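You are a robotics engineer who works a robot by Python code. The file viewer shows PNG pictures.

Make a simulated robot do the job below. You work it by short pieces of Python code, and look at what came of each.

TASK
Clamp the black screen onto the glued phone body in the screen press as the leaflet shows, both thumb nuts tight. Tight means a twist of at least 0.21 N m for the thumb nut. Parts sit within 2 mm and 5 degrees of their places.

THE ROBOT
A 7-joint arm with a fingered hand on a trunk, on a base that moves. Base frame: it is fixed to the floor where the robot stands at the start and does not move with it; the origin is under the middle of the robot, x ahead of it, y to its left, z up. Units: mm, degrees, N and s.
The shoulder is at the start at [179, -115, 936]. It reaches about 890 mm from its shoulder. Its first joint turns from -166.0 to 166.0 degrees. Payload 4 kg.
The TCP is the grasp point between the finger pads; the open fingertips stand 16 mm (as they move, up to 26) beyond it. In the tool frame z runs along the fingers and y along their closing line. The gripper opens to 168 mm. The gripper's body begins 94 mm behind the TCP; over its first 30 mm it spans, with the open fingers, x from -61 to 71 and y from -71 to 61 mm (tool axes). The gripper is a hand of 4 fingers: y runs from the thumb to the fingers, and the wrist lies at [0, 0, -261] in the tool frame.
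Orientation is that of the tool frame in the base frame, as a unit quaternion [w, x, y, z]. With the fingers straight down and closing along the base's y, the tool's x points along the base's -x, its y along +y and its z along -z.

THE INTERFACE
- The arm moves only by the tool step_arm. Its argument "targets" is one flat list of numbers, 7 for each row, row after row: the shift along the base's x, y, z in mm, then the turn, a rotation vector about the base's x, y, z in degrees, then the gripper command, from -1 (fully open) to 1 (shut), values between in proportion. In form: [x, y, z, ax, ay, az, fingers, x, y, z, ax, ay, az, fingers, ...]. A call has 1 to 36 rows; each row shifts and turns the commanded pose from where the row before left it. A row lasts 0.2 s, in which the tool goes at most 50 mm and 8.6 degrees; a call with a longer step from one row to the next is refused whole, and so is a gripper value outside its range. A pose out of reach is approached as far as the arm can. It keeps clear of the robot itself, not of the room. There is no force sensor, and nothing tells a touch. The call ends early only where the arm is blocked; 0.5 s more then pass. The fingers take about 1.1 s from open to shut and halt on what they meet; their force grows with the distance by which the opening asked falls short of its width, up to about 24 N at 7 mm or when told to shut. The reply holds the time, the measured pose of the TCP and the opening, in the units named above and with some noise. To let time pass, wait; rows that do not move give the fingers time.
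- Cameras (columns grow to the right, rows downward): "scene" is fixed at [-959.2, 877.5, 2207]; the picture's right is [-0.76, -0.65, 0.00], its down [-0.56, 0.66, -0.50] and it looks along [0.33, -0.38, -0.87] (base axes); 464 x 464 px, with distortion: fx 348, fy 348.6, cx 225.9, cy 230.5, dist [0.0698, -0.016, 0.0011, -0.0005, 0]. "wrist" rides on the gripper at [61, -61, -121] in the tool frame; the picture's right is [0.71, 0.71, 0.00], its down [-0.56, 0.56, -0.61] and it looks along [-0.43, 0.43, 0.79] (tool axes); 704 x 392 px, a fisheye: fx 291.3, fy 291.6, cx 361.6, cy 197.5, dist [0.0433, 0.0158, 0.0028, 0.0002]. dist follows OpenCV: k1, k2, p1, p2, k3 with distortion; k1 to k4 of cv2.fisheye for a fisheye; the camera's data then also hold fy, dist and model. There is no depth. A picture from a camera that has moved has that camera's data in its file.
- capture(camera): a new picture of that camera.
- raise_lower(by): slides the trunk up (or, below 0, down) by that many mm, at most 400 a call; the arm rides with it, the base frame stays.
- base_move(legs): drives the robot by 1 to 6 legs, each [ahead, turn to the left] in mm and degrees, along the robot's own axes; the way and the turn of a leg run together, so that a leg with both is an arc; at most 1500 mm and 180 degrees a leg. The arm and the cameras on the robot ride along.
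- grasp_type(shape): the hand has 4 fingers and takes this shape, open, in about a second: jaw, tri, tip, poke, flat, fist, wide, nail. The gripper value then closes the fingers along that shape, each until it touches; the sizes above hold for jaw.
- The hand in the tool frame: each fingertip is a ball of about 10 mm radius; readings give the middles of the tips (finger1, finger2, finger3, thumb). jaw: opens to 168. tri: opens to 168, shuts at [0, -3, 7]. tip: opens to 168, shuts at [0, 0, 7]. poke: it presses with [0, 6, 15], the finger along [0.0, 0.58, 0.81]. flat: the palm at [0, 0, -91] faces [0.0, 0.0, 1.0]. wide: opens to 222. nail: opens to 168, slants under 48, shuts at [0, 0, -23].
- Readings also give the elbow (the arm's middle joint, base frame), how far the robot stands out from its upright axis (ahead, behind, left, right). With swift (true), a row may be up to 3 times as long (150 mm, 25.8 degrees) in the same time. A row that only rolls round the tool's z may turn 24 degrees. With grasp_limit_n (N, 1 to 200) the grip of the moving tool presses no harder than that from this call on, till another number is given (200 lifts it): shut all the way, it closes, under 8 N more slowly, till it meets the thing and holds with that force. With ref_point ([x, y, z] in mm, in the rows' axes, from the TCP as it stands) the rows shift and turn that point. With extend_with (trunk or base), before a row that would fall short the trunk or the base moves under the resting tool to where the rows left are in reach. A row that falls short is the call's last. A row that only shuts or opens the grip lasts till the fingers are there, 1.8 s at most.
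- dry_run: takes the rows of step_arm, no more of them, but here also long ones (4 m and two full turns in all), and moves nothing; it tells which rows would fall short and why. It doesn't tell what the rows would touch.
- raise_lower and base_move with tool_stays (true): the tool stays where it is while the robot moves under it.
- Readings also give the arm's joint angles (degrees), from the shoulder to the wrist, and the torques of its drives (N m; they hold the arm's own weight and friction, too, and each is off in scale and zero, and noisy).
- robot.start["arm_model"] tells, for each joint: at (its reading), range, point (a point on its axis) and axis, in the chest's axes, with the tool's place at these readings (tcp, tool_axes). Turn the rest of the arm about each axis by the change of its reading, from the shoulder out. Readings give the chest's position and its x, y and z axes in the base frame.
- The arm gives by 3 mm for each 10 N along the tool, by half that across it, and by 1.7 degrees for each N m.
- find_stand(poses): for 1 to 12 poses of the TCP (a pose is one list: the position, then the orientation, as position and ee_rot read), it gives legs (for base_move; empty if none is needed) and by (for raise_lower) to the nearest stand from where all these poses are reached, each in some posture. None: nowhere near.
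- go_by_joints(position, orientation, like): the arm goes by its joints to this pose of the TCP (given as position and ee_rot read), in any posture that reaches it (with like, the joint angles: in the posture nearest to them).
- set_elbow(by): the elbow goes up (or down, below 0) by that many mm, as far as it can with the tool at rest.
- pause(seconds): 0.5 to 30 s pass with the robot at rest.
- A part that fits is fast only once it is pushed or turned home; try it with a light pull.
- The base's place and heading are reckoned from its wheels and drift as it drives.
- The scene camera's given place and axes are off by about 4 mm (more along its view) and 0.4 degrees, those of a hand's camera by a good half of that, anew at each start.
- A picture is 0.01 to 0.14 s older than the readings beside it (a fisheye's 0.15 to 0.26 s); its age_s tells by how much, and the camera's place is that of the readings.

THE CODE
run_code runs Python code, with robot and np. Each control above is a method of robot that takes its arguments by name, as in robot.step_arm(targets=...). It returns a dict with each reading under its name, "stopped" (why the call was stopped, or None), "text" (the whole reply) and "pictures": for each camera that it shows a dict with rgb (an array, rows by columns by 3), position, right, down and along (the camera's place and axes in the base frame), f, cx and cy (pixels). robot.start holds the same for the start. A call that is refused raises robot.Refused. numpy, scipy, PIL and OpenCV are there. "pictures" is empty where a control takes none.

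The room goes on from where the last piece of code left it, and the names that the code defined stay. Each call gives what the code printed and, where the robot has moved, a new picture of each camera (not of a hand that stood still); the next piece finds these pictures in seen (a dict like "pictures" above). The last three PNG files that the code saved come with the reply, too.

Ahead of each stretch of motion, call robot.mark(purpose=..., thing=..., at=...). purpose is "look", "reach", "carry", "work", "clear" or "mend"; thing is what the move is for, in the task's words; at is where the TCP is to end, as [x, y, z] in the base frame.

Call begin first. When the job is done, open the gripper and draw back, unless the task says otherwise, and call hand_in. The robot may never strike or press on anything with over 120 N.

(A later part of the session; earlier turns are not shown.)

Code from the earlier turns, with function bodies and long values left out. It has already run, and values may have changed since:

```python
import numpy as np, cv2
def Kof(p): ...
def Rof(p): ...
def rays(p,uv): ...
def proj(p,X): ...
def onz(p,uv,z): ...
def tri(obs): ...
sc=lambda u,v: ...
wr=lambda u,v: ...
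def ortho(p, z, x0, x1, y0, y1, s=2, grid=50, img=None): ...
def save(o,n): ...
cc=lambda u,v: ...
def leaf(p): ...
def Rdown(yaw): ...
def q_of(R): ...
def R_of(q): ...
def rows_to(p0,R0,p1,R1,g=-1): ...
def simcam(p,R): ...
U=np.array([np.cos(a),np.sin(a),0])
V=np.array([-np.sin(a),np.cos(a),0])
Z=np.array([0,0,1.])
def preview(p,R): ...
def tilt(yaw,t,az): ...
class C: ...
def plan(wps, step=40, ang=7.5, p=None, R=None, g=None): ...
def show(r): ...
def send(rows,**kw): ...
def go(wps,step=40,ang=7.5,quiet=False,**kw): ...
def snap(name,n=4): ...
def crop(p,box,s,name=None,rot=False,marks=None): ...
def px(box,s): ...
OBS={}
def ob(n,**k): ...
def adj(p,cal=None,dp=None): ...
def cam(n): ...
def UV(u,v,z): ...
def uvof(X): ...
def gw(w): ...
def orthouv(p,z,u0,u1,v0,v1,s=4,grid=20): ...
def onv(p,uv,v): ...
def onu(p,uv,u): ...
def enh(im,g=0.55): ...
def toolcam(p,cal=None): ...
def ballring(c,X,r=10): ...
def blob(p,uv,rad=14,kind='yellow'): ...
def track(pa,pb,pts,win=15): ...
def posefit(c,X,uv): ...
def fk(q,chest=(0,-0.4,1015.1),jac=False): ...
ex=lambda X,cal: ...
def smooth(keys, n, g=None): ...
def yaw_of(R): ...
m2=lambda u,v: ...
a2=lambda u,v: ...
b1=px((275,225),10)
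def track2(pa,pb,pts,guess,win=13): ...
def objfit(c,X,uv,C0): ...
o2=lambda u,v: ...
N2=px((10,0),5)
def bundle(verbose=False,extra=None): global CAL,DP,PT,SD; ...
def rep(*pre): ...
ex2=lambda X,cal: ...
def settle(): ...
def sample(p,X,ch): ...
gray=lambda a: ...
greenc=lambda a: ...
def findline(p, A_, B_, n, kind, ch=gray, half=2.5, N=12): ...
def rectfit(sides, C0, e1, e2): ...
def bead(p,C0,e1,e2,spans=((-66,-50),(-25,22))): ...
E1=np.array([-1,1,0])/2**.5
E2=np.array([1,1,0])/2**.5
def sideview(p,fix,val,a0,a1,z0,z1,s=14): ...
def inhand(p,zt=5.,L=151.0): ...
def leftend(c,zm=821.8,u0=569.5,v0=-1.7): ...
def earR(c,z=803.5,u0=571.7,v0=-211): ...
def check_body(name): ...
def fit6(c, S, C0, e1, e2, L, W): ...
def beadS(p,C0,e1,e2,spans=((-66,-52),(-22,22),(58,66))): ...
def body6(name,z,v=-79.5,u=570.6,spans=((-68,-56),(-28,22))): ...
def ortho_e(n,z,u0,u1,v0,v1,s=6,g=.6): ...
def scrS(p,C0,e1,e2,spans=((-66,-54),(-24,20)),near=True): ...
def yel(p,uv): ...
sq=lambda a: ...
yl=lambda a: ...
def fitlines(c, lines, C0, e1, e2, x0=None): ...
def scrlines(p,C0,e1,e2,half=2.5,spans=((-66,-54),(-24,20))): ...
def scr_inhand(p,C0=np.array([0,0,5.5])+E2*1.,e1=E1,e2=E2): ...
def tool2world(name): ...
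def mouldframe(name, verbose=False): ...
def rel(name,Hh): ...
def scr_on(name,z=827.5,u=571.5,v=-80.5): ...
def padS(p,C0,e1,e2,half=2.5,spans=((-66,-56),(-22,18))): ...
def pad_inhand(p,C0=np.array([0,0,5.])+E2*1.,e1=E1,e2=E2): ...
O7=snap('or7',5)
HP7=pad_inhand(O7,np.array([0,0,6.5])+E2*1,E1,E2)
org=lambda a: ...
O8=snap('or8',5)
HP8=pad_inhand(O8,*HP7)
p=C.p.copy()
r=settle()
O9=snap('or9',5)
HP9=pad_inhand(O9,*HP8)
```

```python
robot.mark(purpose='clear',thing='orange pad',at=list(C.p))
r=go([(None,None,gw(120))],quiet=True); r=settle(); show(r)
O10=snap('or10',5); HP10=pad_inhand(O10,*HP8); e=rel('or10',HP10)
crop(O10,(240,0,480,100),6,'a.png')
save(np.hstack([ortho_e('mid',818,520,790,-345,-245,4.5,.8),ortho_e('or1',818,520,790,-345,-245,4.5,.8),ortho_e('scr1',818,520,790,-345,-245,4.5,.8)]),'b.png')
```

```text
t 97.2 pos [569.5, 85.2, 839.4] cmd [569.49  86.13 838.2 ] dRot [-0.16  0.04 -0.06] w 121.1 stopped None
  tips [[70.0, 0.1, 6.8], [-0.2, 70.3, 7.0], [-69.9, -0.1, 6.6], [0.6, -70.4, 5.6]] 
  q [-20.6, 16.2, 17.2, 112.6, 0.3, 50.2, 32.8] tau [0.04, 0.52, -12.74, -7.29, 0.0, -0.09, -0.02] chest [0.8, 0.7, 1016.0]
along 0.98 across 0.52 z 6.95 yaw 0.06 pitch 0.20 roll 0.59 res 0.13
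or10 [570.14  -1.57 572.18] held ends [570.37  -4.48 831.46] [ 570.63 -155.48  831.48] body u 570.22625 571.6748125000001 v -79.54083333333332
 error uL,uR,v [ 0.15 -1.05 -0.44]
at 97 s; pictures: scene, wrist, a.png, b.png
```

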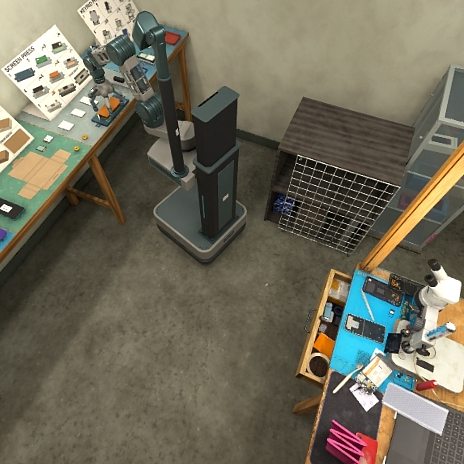

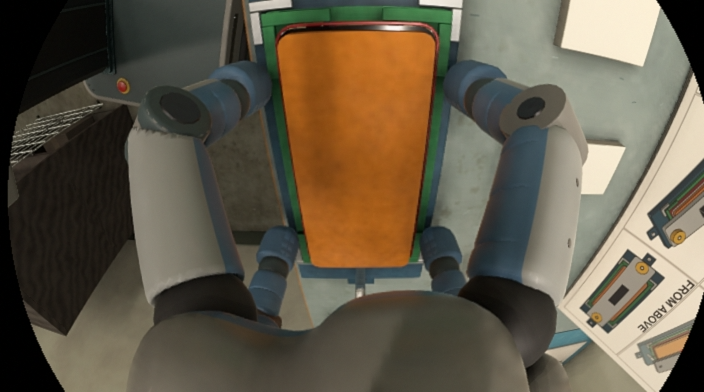

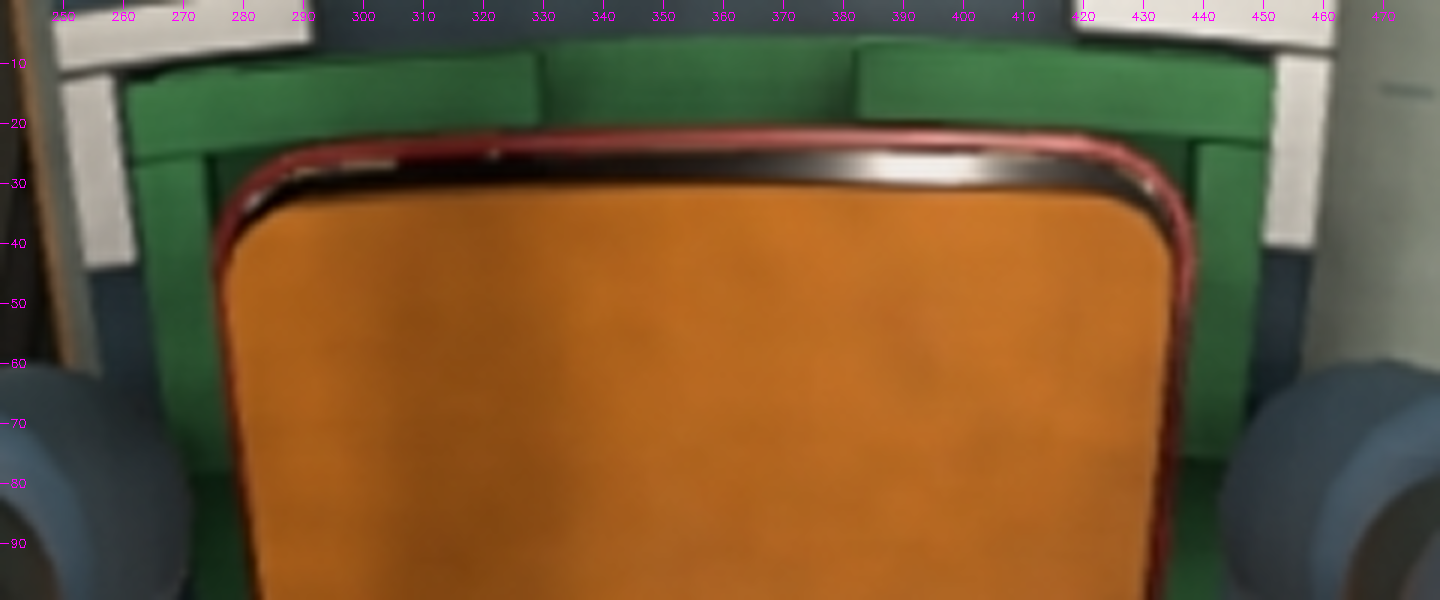

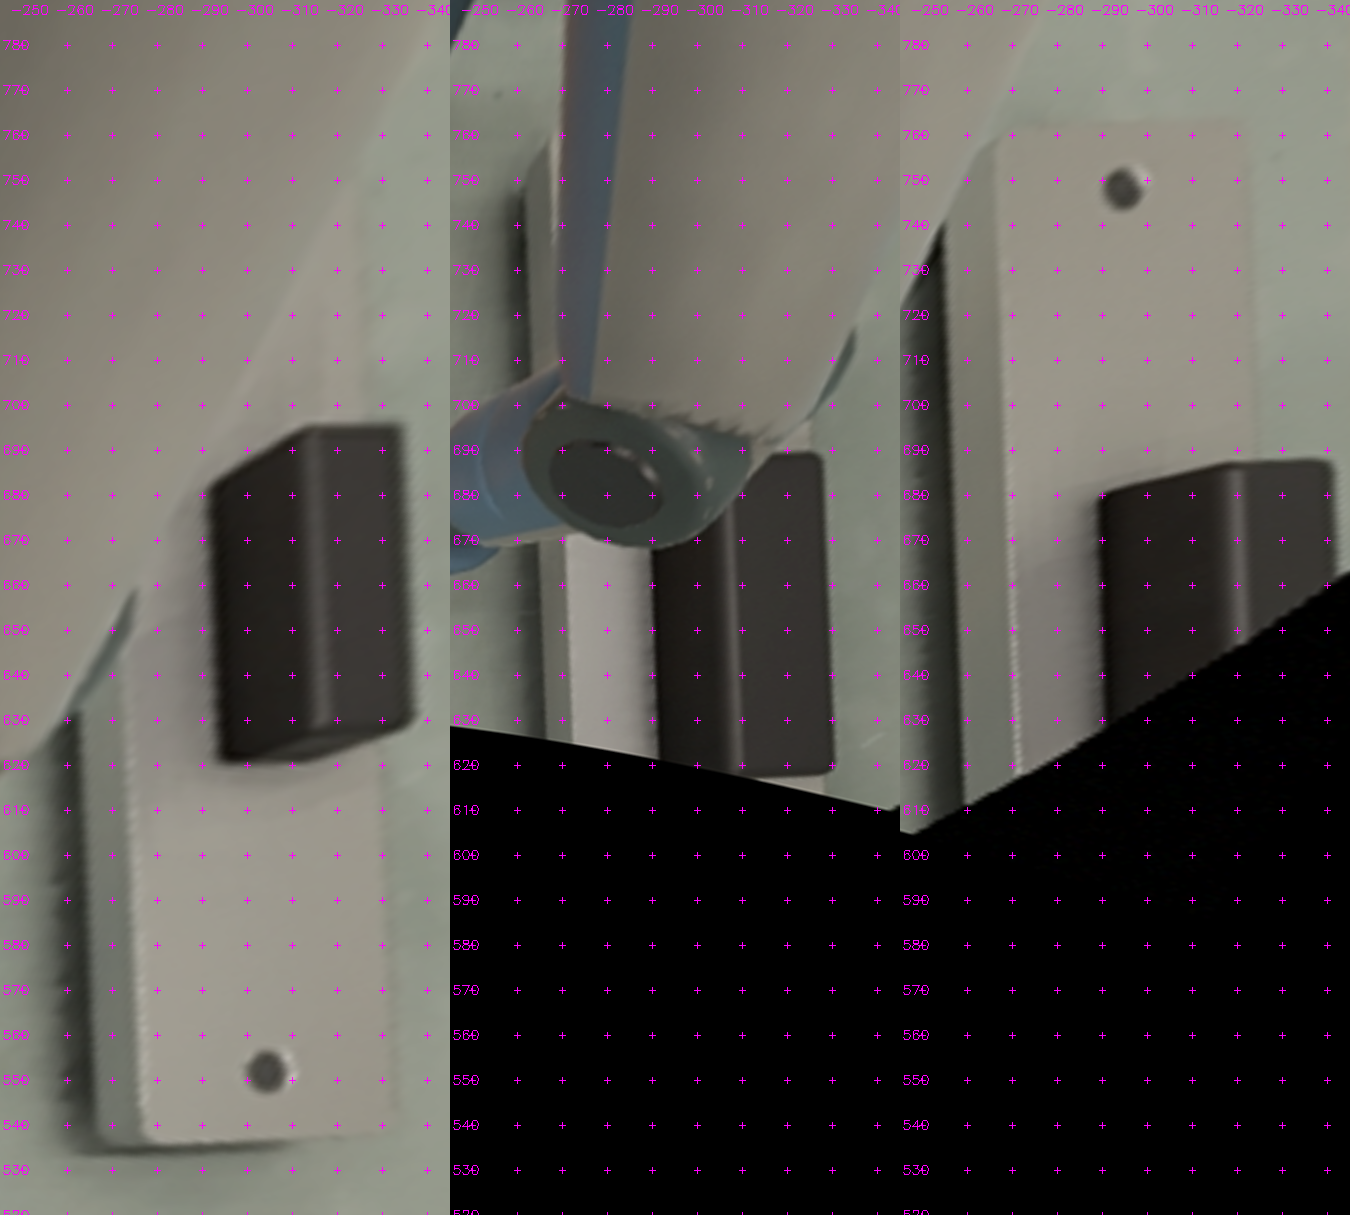

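```python
YR=16.4+2.4-45
pr=UV(650.3,-299.3,868)
robot.mark(purpose='reach',thing='press bar',at=list(pr))
y0=yaw_of(C.R); p0=C.p.copy()
wp=smooth([(0,p0,y0),(0.12,p0+[0,0,26],y0),(0.27,p0+U*5-V*15+[0,0,52],y0+14),(0.55,UV(612,-200,900),y0+54),(0.82,pr+V*10-U*3+[0,0,18],YR-5),(0.93,pr+[0,0,5],YR),(1,pr,YR)],17,g=([0,.25,.85,1],[C.g,C.g,gw(62),gw(62)]))
rows,*_=plan(wp); print(len(rows),robot.dry_run(targets=[float(x) for r in rows for x in r])['text'])
r=go(wp,quiet=True); r=settle(); show(r)
R1=snap('bar1',5)
crop(R1,(180,0,540,310),4,'a.png')
save(np.hstack([ortho_e('bar1',818,555,790,-345,-255,6,.8),ortho_e('bar1',838,555,790,-345,-255,6,.8)]),'b.png')
```

```text
20 every row is in reach
fingertips at the last pose, as now bent (base frame): [[646.0, -74.0, 862.0], [739.0, -42.0, 862.0], [771.0, -136.0, 862.0], [678.0, -168.0, 863.0]]
t 102.1 pos [708.1, -104.9, 870.1] cmd [ 708.35 -103.52  868.  ] dRot [-0.25 -0.06 -0.29] w 60.7 stopped None
  tips [[39.6, 0.1, 6.7], [-0.1, 39.5, 7.8], [-39.5, -0.8, 7.8], [-0.1, -41.5, 6.4]] 
  q [7.8, 1.5, 43.6, 63.6, 0.9, 72.8, -73.7] tau [0.14, 0.54, -19.05, -8.84, -0.02, -0.06, -0.02] chest [0.9, 0.6, 1015.9]
at 102 s; pictures: scene, wrist, a.png, b.png
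```

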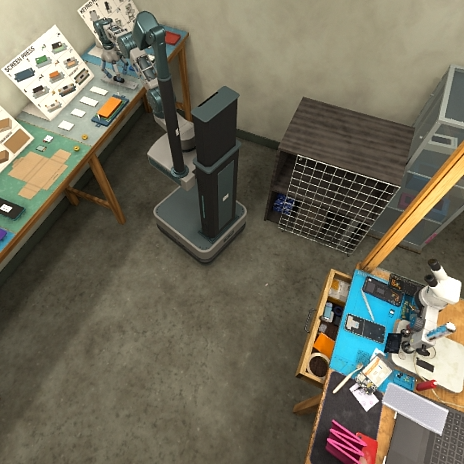

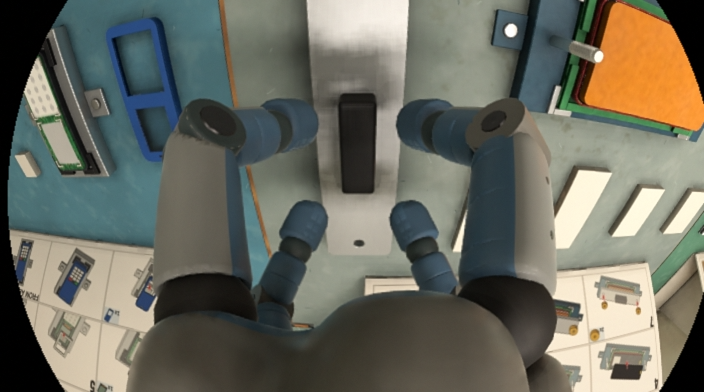

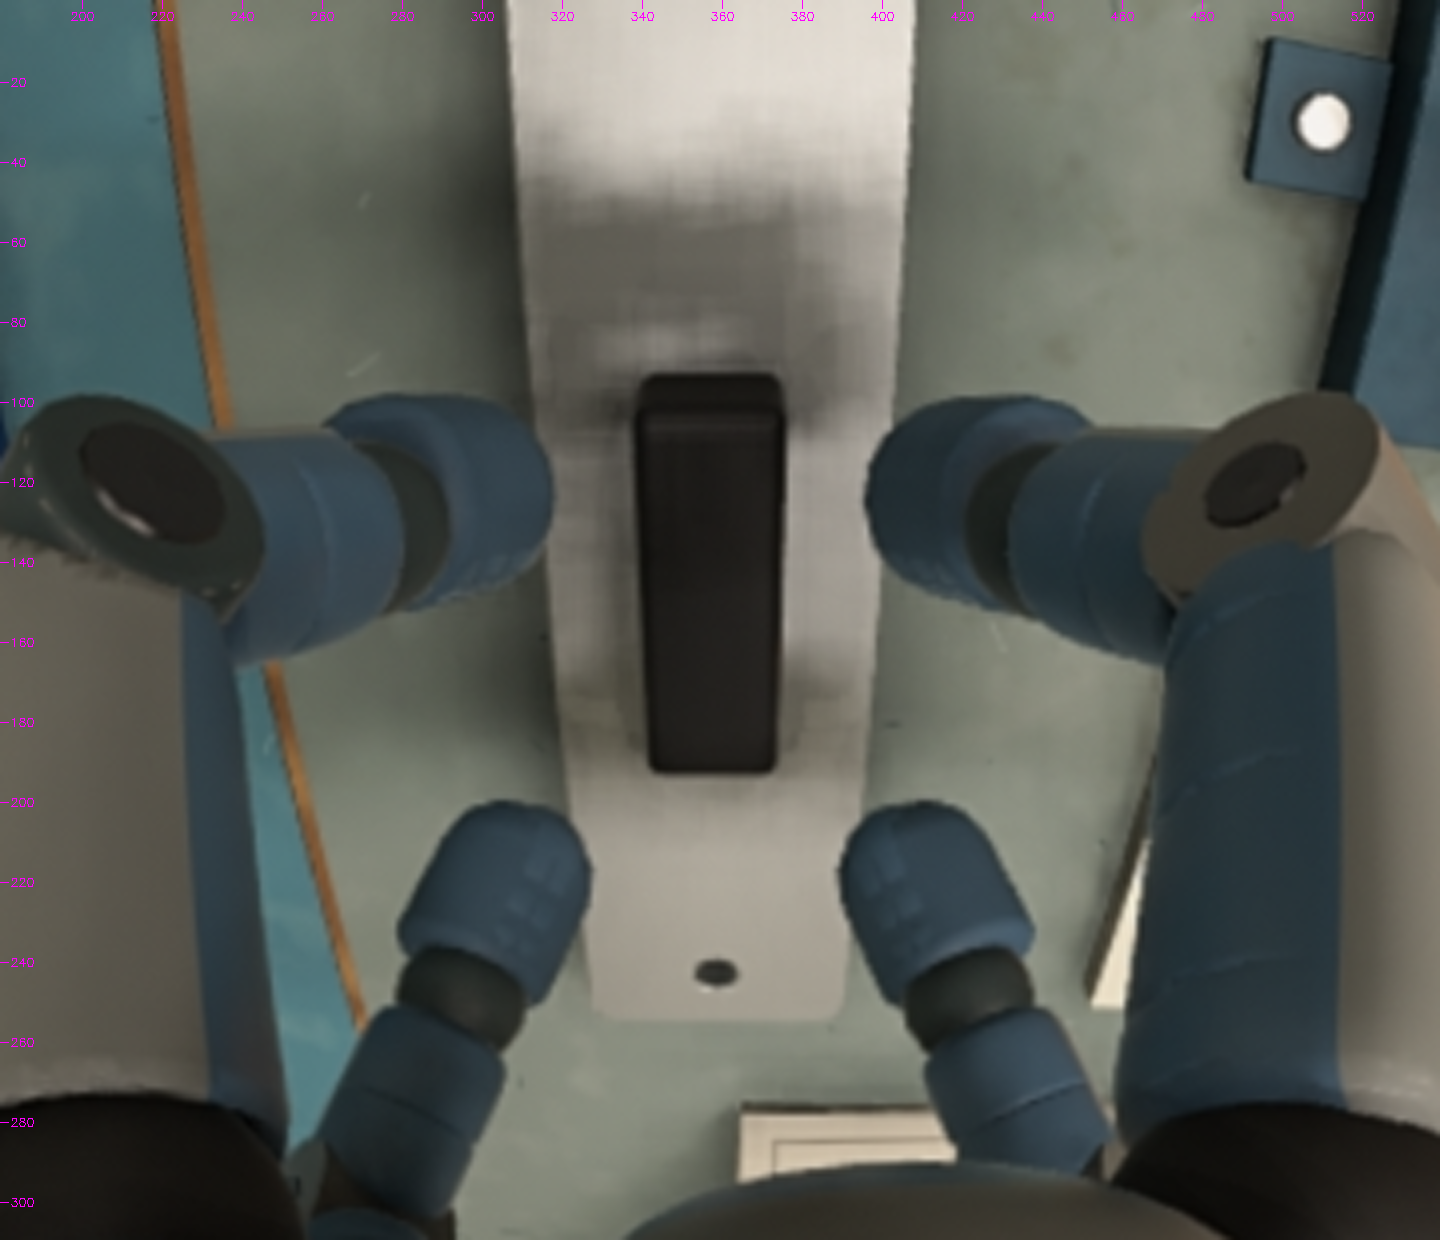

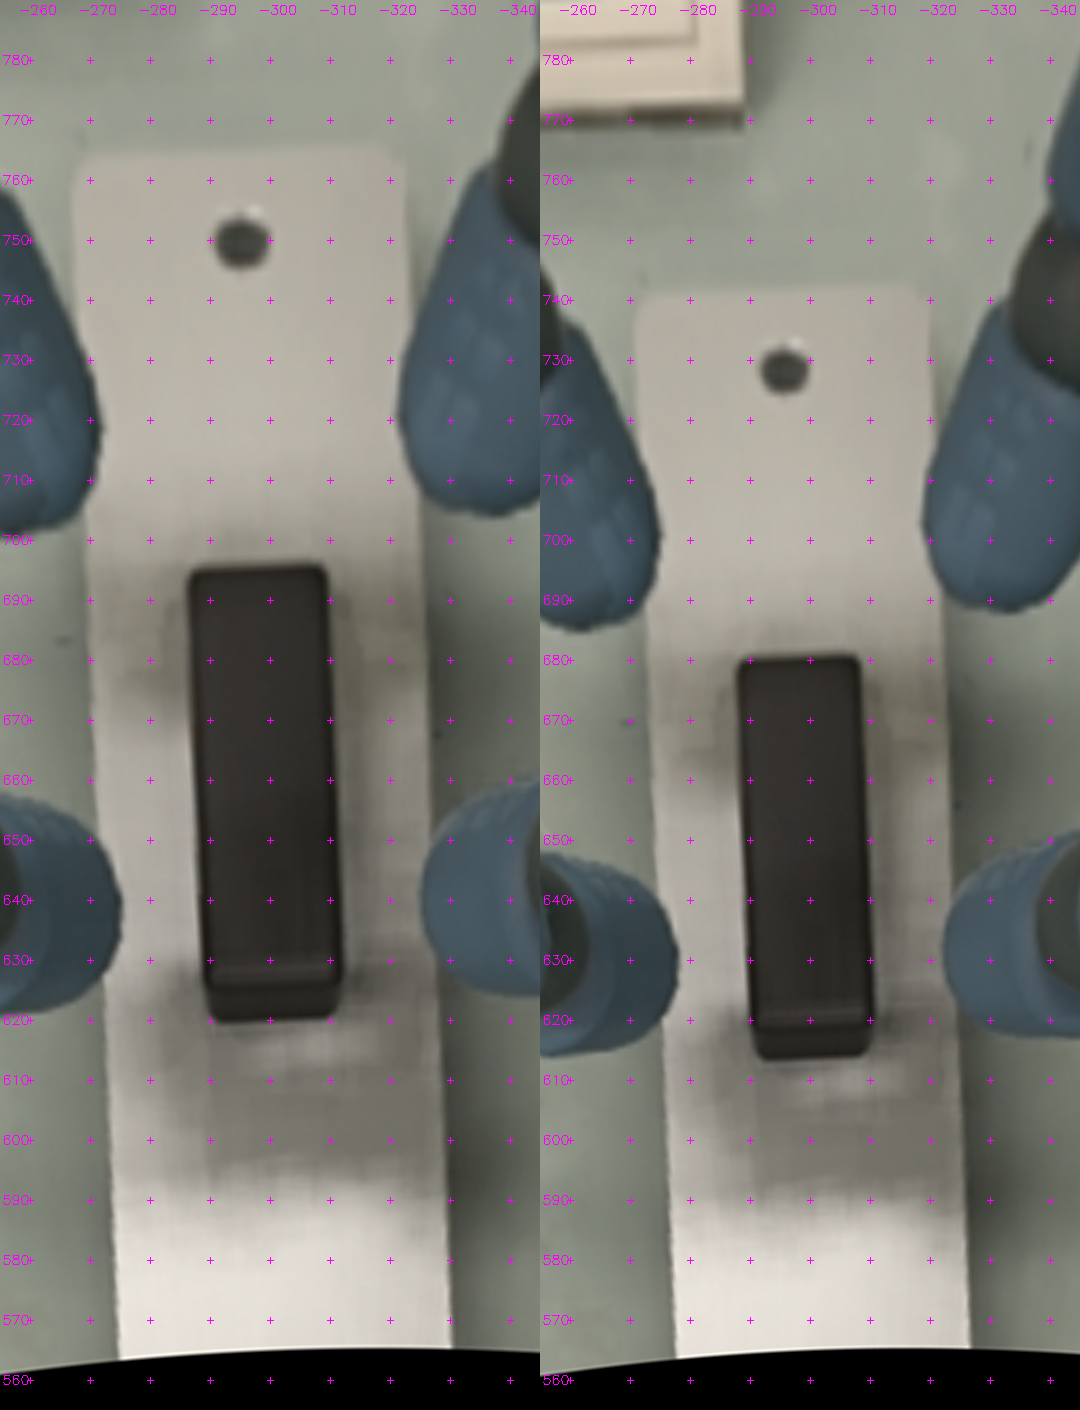

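```python
p2=C.p.copy(); p2[2]=837.0
robot.mark(purpose='reach',thing='press bar',at=list(p2))
r=go([(p2+[0,0,5],None,gw(54),9),(p2,None,None,2.5),(None,None,gw(44)),(None,None,gw(18))],grasp_limit_n=20)
R2=snap('bar2',3)
robot.mark(purpose='carry',thing='press bar',at=list(UV(571,-79.6,895)))
r=go([(C.p+[0,0,15],None,None,5)],quiet=True); r=settle(); show(r)
R3=snap('bar3',4)
save(np.hstack([crop(R2,(260,0,460,305),4),crop(R3,(260,0,460,305),4)]),'a.png')
```

```text
t 104.6 pos [708.5, -105.5, 837.5] cmd [ 708.35 -103.52  837.  ] dRot [-0.25 -0.06 -0.29] w 43.8 stopped None
  tips [[23.0, -0.1, 3.9], [0.2, 24.1, 3.9], [-24.9, 0.0, 3.7], [-0.2, -25.5, 4.1]] 
  q [7.8, 1.6, 45.4, 66.9, 0.6, 67.7, -73.5] tau [0.21, 1.07, -20.05, -8.42, 0.03, -0.12, 0.01] chest [1.0, 0.6, 1015.9]
t 106.1 pos [709.5, -105.7, 853.0] cmd [ 708.35 -103.52  852.  ] dRot [-0.25 -0.06 -0.29] w 43.8 stopped None
  tips [[23.0, -0.1, 3.9], [0.2, 24.1, 3.9], [-24.9, 0.0, 3.7], [-0.2, -25.5, 4.1]] 
  q [8.0, 1.5, 44.5, 65.4, 0.7, 70.0, -73.7] tau [0.1, 0.29, -20.29, -9.97, 0.1, 0.01, -0.07] chest [1.2, 0.6, 1015.9]
at 106 s; pictures: scene, wrist, a.png
```

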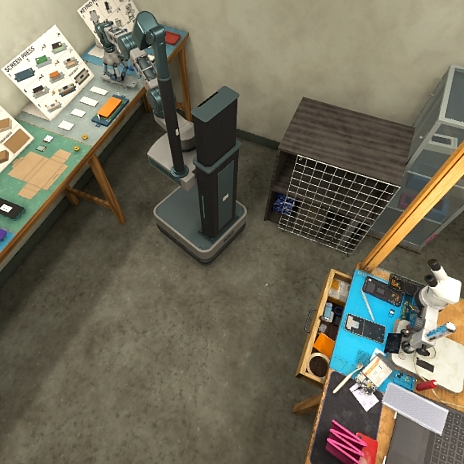

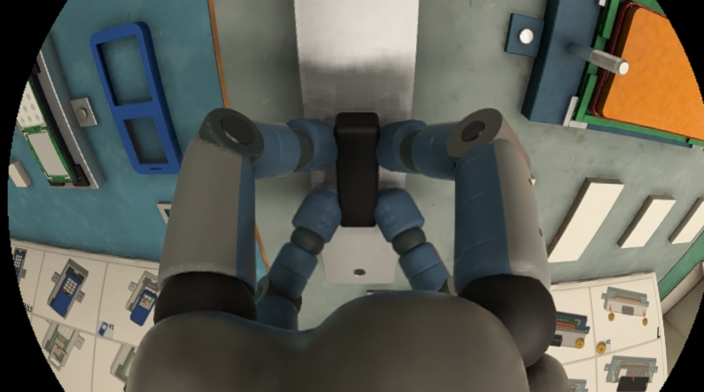

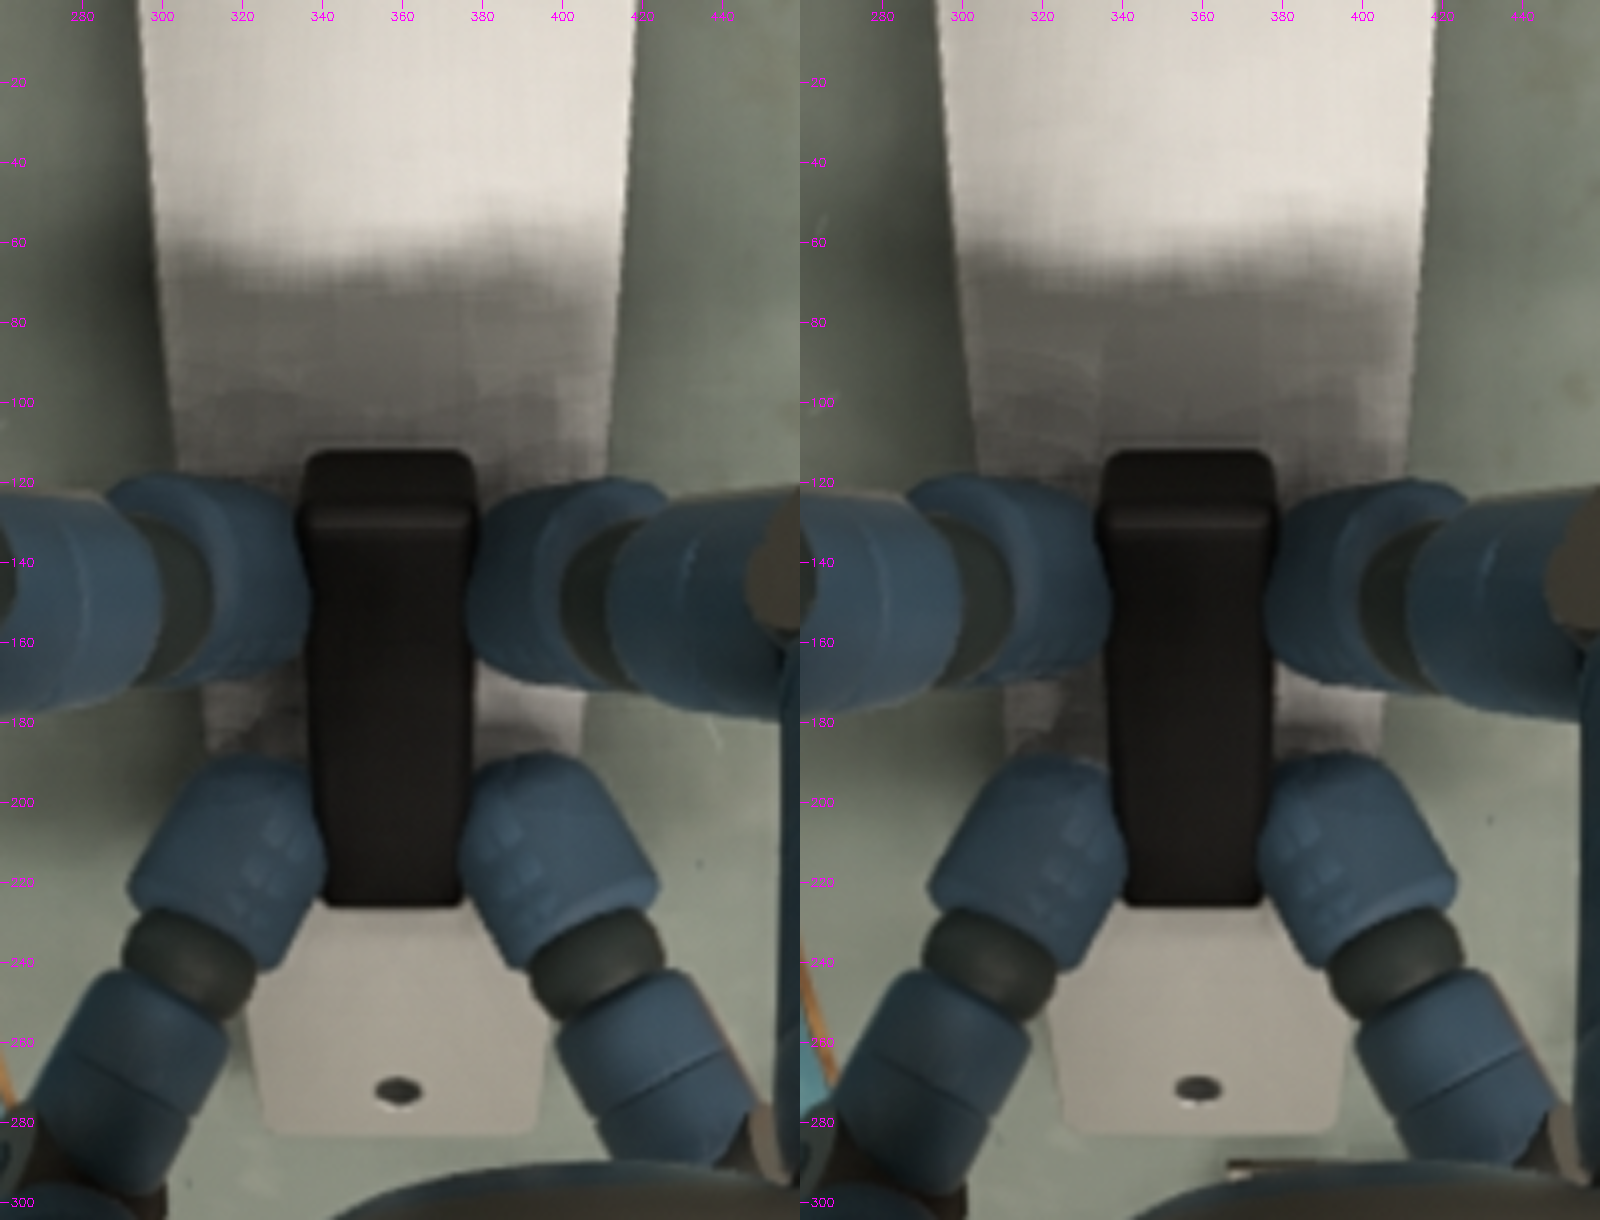

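```python
crop(R1,(480,0,640,135),9,'a.png'); crop(R3,(490,0,650,140),9,'b.png')
save(np.vstack([enh(crop(R1,(320,225,400,265),16),.9),enh(crop(R3,(320,252,400,292),16),.9)]),'c.png')
```

```text
at 106 s; pictures: a.png, b.png, c.png
```

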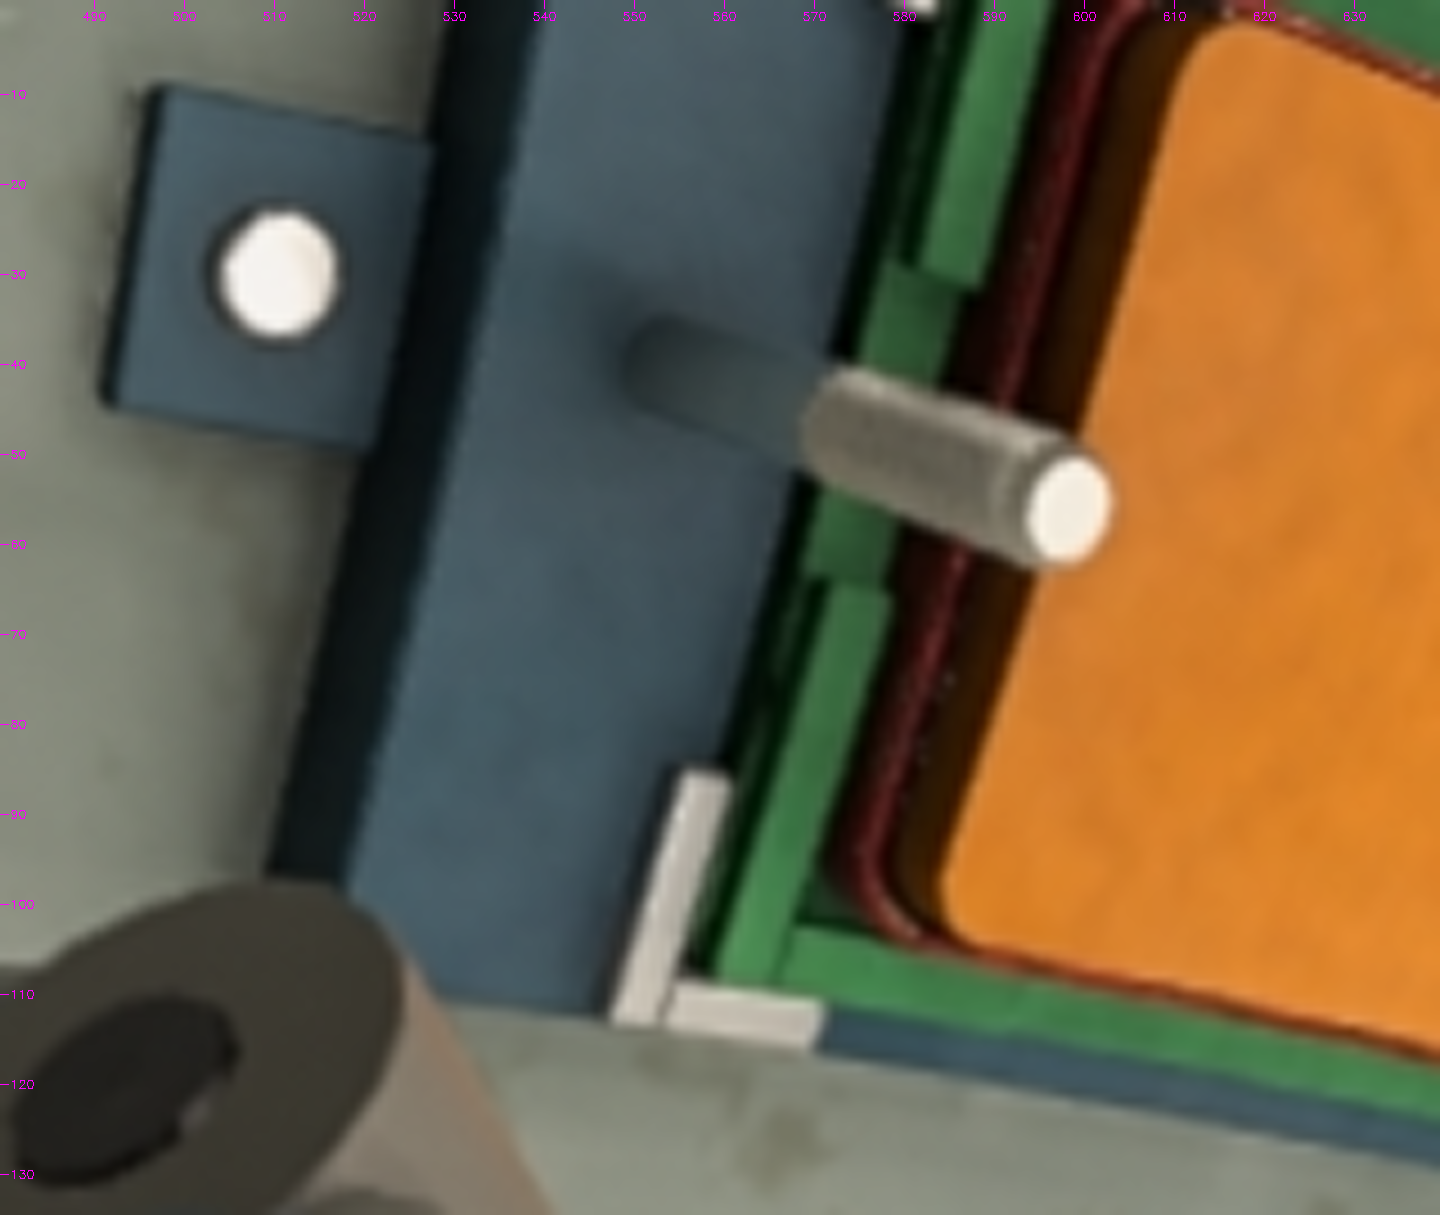

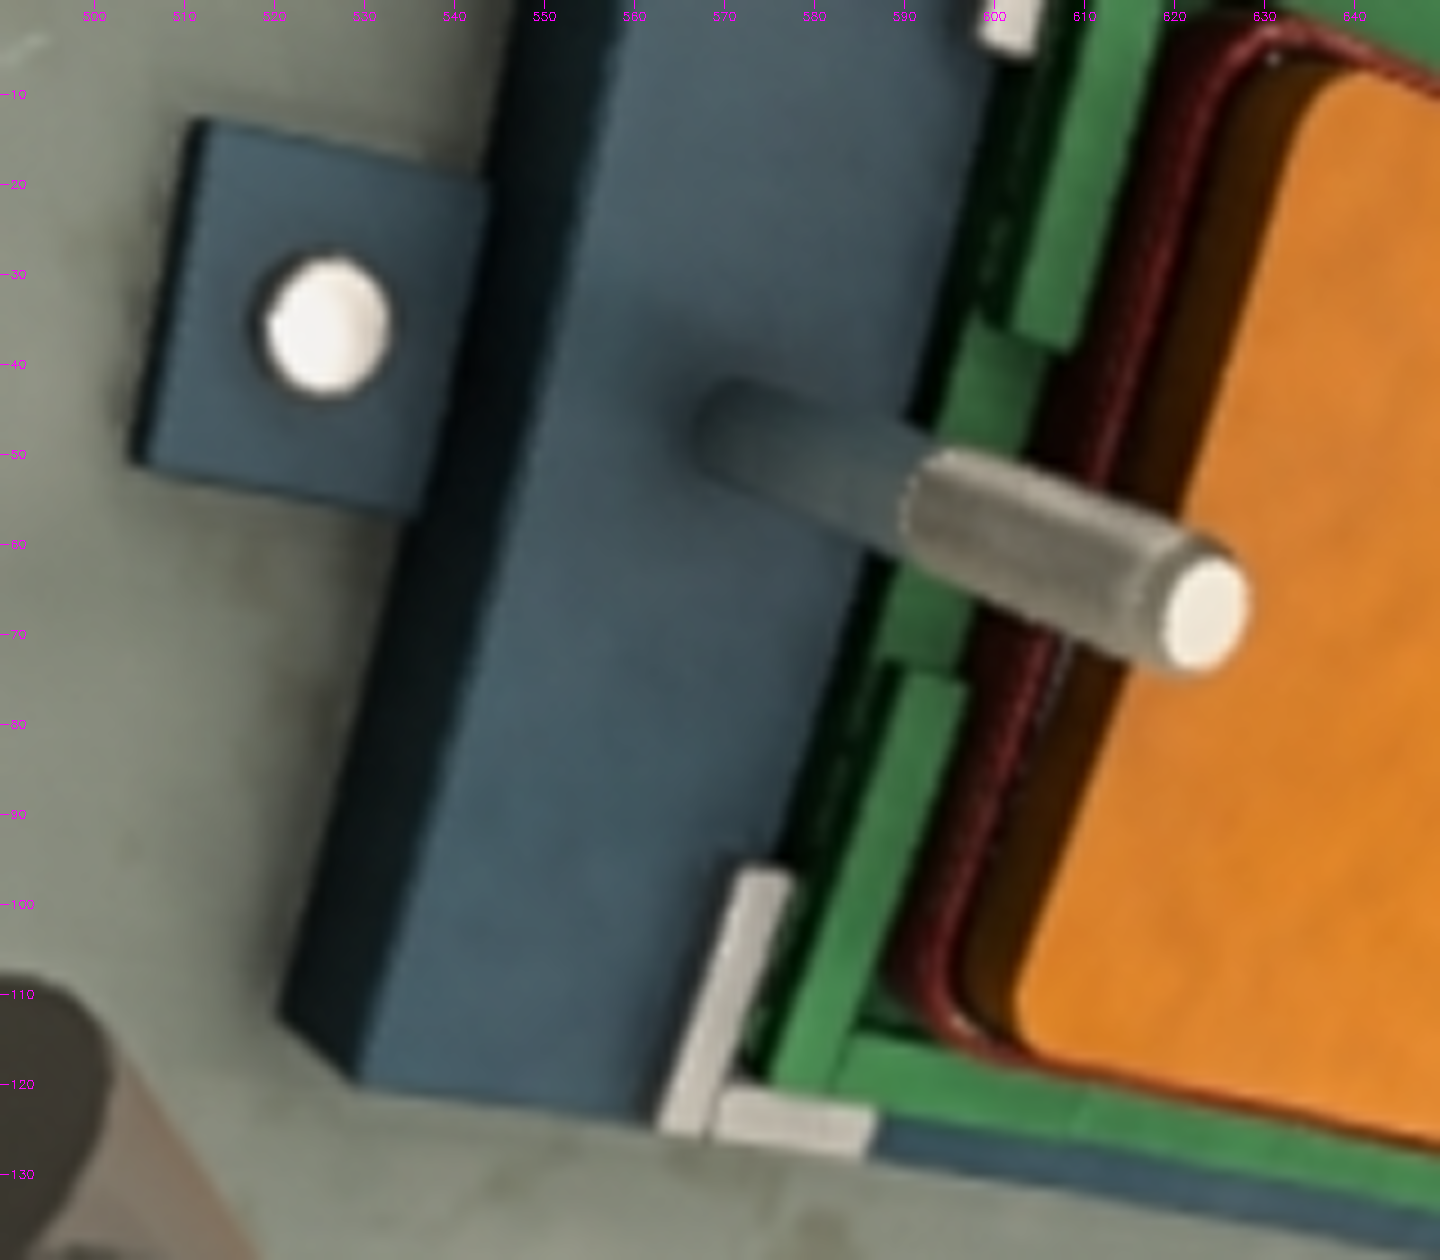

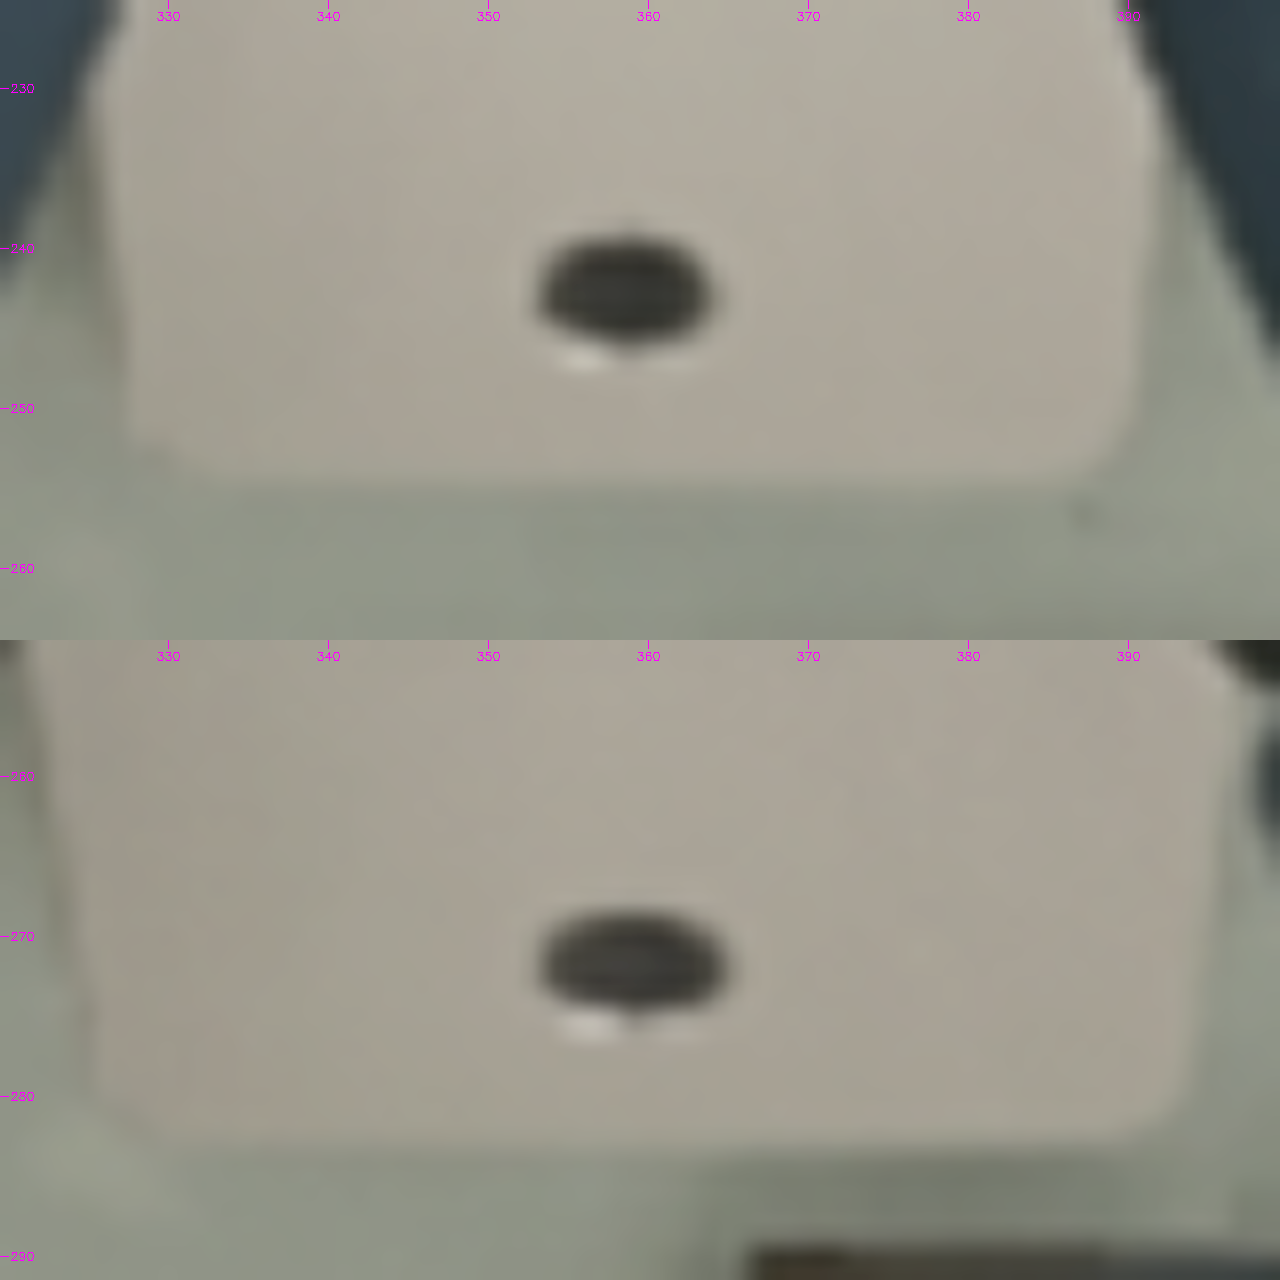

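```python
ra=px((480,0),9); rb_=px((490,0),9)
ob('studR',bar1=ra(1069,509),bar3=rb_(1205,612)); ob('boltR',bar1=ra(279,274),bar3=rb_(328,325),mid=m2(870,758))
ob('earR1',bar1=ra(165,84),bar3=rb_(210,118))
ob('gFRc',bar1=ra(608,1022),bar3=rb_(656,1131),body2=px((10,0),5)(*(np.array([328,179])+[-22,-9]))) if False else None
ob('gFRc',bar1=ra(608,1022),bar3=rb_(656,1131),body1=N2(328,179))
ob('gFRend',bar1=ra(707,772),bar3=rb_(768,868)); ob('gFRend2',bar1=ra(820,1024),bar3=rb_(871,1133),body1=N2(430,125))
ob('base farR',bar3=rb_(357,1086),body1=N2(250,224),green13=b1(1428,577),green11=b1(1460,607))
ob('gFRend',green11=b1(1232,487)) if False else None
ob('bar holeF',bar1=(358.6,242.9))
del OBS['bar holeF']['green1']; del OBS['bar holeF']['body2']
ob('bar holeF',scr1=tuple(proj(cam('scr1'),UV(748.3,-295.0,818))[0]))
bundle(True,ex2); rep('stud','bolt','base','g ','gF','gN','ear','bar h','nut')
```

```text
CAL [ 0.02 -0.09  0.17  2.8   0.16 -0.26] sd [0.1  0.09 0.1  0.46 0.8  0.97]
bar1 [ 0.03 -0.   -0.02  0.04  0.11  0.21]
bar3 [-0.02  0.04 -0.   -0.31 -0.07  0.02]
body1 [-0.01  0.09 -0.72 -0.7   1.14  5.04]
body2 [ 0.    0.04  0.11 -0.33 -0.01 -0.14]
green1 [-0.15  0.21  0.02 -1.24 -1.46 -0.95]
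green11 [-0.    0.02  0.02 -0.08 -0.27 -0.49]
green13 [ 0.03 -0.02  0.01  0.28  0.18 -0.16]
green2 [ 0.    0.36 -0.01 -0.02 -2.36  0.58]
green8 [-0.02  0.06 -0.05 -0.86  0.98  1.84]
leaf [ 0.01 -0.02 -0.15 -3.09  0.3   0.19]
mid [ 0.22 -0.44 -0.12 -0.47 -0.41  0.7 ]
scr1 [-0.01 -0.04  0.03  0.72 -0.06  0.06]
scr2 [ 0.    0.01  0.   -0.13  0.05 -0.01]
start [ 0.03 -0.08 -0.1   0.15  0.13  0.25]
nut2 [563.34 241.71 813.07] sdz 2.1 {'leaf': 0.1, 'start': 0.0, 'mid': 0.1}
studL [568.95  19.46 858.59] sdz 1.9 {'mid': 0.0, 'start': 0.1}
studR [ 571.83 -177.99  857.97] sdz 1.3 {'mid': 0.0, 'start': 0.4, 'bar1': 0.1, 'bar3': 0.2}
boltL [568.56  47.6  803.98] sdz 2.1 {'mid': 0.2, 'start': 0.3}
earL1 [556.93  57.11 801.64] sdz 2.1 {'mid': 0.1, 'start': 0.1}
earL2 [580.26  57.23 801.72] sdz 2.2 {'mid': 0.1, 'start': 0.2}
base farL [618.85  35.49 813.21] sdz 1.4 {'mid': 0.1, 'start': 0.5, 'green1': 0.3, 'green2': 0.1}
base nearR [ 521.91 -193.67  813.39] sdz 1.3 {'mid': 0.2, 'start': 0.1, 'green13': 0.1, 'green11': 0.1}
g farL end [597.28   8.73 817.83] sdz 2.2 {'mid': 0.1, 'start': 0.2}
g farL end2 [616.05  -9.19 817.84] sdz 1.3 {'mid': 0.2, 'start': 0.2, 'green1': 0.2, 'green13': 0.0, 'green11': 0.2, 'green2': 0.1}
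g nearL end [540.63   8.44 816.63] sdz 1.8 {'mid': 0.0, 'start': 0.0}
g nearR end2 [ 524.58 -149.52  816.44] sdz 1.6 {'mid': 0.0, 'start': 0.0}
g nearR c [ 522.82 -170.49  816.4 ] sdz 1.6 {'mid': 0.2, 'start': 0.4}
nut1 [574.77 155.77 813.7 ] sdz 2.1 {'mid': 0.0, 'start': 0.0}
g farL c [617.81  11.75 817.79] sdz 1.3 {'green1': 0.1, 'mid': 0.0, 'green2': 0.0}
gNLin [540.68   5.87 817.59] sdz 1.8 {'green8': 0.0, 'mid': 0.1, 'green11': 0.0}
gFLin [599.17   7.1  811.81] sdz 3.0 {'green8': 0.4, 'mid': 0.2, 'green11': 0.5}
earR1 [ 560.6  -215.92  802.93] sdz 1.3 {'green13': 0.1, 'green11': 0.2, 'mid': 0.4, 'green8': 0.4, 'bar1': 0.0, 'bar3': 0.1}
bar holeF [ 749.46 -295.04  818.12] sdz 1.4 {'body1': 0.1, 'bar1': 0.0, 'scr1': 0.1}
boltR [ 572.03 -206.03  805.86] sdz 1.3 {'bar1': 0.1, 'bar3': 0.1, 'mid': 0.3}
gFRc [ 620.79 -168.56  817.12] sdz 1.3 {'bar1': 0.2, 'bar3': 0.1, 'body1': 0.2}
gFRend [ 599.74 -168.09  818.55] sdz 4.6 {'bar1': 0.0, 'bar3': 0.0}
gFRend2 [ 618.3  -147.81  816.77] sdz 1.3 {'bar1': 0.3, 'bar3': 0.1, 'body1': 0.3}
base farR [ 622.46 -192.31  812.8 ] sdz 1.3 {'bar3': 0.0, 'body1': 0.1, 'green13': 0.1, 'green11': 0.1}
at 106 s; pictures: none, as the robot has not moved
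```

```python
pk=lambda a:a[...,0]-a[...,1]*0.9
def barlines(p,C0,e1,e2,m,half=2,spans=((-82,-58),(72,84),(96,108))):
    L=[]; n=np.cross(e1,e2); n=n*np.sign(n@(p['position']-C0))
    for sg in(1,-1):
        k='down' if sg>0 else 'up'
        L.append(('b',m['hw']*sg,np.vstack([findline(p,C0+e2*m['hw']*sg+e1*a,C0+e2*m['hw']*sg+e1*b,e2,k,m.get('ch',lambda a:a[...,0]),half,8) for a,b in spans])))
    L.append(('a',m['end'],findline(p,C0+e1*m['end']-e2*20,C0+e1*m['end']+e2*20,e1,'down',m.get('ch',lambda a:a[...,0]),half+1)))
    L.append(('a',m['hn'],findline(p,C0+e1*m['hn']-e2*6,C0+e1*m['hn']+e2*6,e1,'down',gray,half,8)))
    return L
BAR=dict(hw=27.8,end=114.3,hn=-30.)
c=cam('bar1'); t=np.radians(2.35); e1=U*np.cos(t)+V*np.sin(t); e2=np.cross(Z,e1); hF=onz(c,[(358.6,242.9)],818.1)[0]; C0=hF-e1*98.8
print(uvof(C0))
for k,off,Pp in barlines(c,C0,e1,e2,BAR,2,((-82,-50),(20,45),(90,108))):
    x=(Pp-C0)@(e1 if k=='a' else e2); print(k,off,np.median(x),x)
print('handle far top',(findline(c,C0+e1*30-e2*6+Z*20,C0+e1*30+e2*6+Z*20,e1,'up',gray,3,6)-C0)@e1)
```

```text
[ 650.79 -299.08  818.1 ]
b 27.8 28.024999999999984 [27.85 27.95 28.05 27.85 27.9  28.1  27.9  27.7  28.2  28.05 28.   28.15 28.35 27.8  27.95 28.15 28.3  28.15 28.25 27.7  27.8  27.9  28.05 28.1 ]
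b -27.8 -27.62499999999997 [-27.6  -27.45 -27.55 -27.4  -27.5  -27.7  -27.65 -27.65 -27.65 -27.85 -28.1  -28.15 -27.95 -28.15 -27.8  -27.85 -27.5  -27.6  -27.6  -27.45 -27.15
 -27.25 -27.45 -27.65]
a 114.3 114.24999999999991 [114.35 114.35 114.35 114.3  114.3  114.25 114.2  114.15 114.25 114.2  114.25 114.2 ]
a -30.0 -30.999999999999844 [-31.   -31.   -30.95 -31.   -31.   -31.   -31.   -31.  ]
handle far top [30.15 30.1  30.1  30.05 30.1  30.1 ]
at 106 s; pictures: none, as the robot has not moved
```

```python
BAR=dict(hw=27.82,end=114.45,hn=-30.8); HOLE=99.0
def bar_inhand(p,Hh=None,spans=((-82,-50),(98,108))):
    c=toolcam(p); C0,e1,e2=Hh if Hh else (np.array([0,0,19.5])+E2*1,E1,E2)
    for h in(2.5,1.5):
        L=barlines(c,C0,e1,e2,BAR,h,spans)
        uv=blob(p,proj(c,C0+e1*HOLE)[0],9,'dark'); X=np.repeat(c['position']+rays(c,uv)*200,4,0)
        L+=[('a',HOLE,X),('b',-0.1,X)]
        L.append(('a',30.3,findline(c,C0+e1*30.3-e2*5-Z*20,C0+e1*30.3+e2*5-Z*20,e1,'up',gray,h,4)) ) if False else None
        C0,e1,e2,res=fitlines(c,L,C0,e1,e2)
    print('along %.2f across %.2f z %.2f yaw %.2f pitch %.2f roll %.2f res %.2f'%(C0@E1,C0@E2,C0[2],np.degrees(e1@E2),np.degrees(e1[2]),np.degrees(e2[2]),res),'hole px',np.array(uv))
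    return C0,e1,e2
H=bar_inhand(R1,(np.array([0,0,51.])+E2*1,E1,E2),((-82,-50),(90,108)))
HB2=bar_inhand(R2); HB=bar_inhand(R3)
for k in('or4','or9','or10','scr10','body12'): print(k,mouldframe(k))
```

```text
along -0.92 across 0.59 z 52.08 yaw 0.21 pitch -0.15 roll -0.11 res 0.05 hole px [358.66 242.75]
along -0.50 across 0.89 z 20.52 yaw 0.42 pitch -0.10 roll -0.09 res 0.05 hole px [359.26 272.31]
along -0.58 across 0.80 z 20.43 yaw 0.47 pitch 0.05 roll -0.73 res 0.06 hole px [359.18 271.7 ]
or4 [569.69  -2.4  572.47]
or9 [570.01  -1.89 572.46]
or10 [570.16  -1.67 572.38]
scr10 [570.31  -1.27 572.53]
body12 [569.96  -2.1  571.84]
at 106 s; pictures: none, as the robot has not moved
```

```python
YP=-118.3
pp=np.array([570.05,84.35,895.0])
robot.mark(purpose='carry',thing='press bar',at=list(pp))
y0=yaw_of(C.R);p0=C.p.copy()
wp=smooth([(0,p0,y0),(0.1,p0+[0,0,22],y0),(0.24,p0+V*14-U*5+[0,0,52],y0-10),(0.55,UV(605,-170,914),y0-56),(0.83,pp-V*8+U*2+[0,0,12],YP+4),(0.94,pp+[0,0,3],YP),(1,pp,YP)],20)
r=go(wp,quiet=True); r=settle(); show(r)
R4=snap('bar4',5); HB=bar_inhand(R4,HB)
q=dict(R4);q['rgb']=enh(R4['rgb'],.8);crop(q,(160,0,560,310),4,'a.png')
```

```text
t 111.0 pos [570.0, 83.8, 894.5] cmd [570.05  84.35 895.  ] dRot [ 0.06 -0.1   0.05] w 43.8 stopped None
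  tips [[23.0, -0.1, 3.9], [0.2, 24.1, 3.9], [-24.9, 0.0, 3.7], [-0.2, -25.5, 4.1]] 
  q [-22.4, 19.1, 12.2, 107.2, 0.1, 60.6, 31.5] tau [0.07, 0.39, -13.72, -9.6, 0.01, -0.09, -0.02] chest [1.1, 0.7, 1016.5]
along -1.51 across 0.08 z 18.46 yaw 0.62 pitch 0.65 roll -9.01 res 0.15 hole px [359.06 272.09]
at 111 s; pictures: scene, wrist, a.png
```

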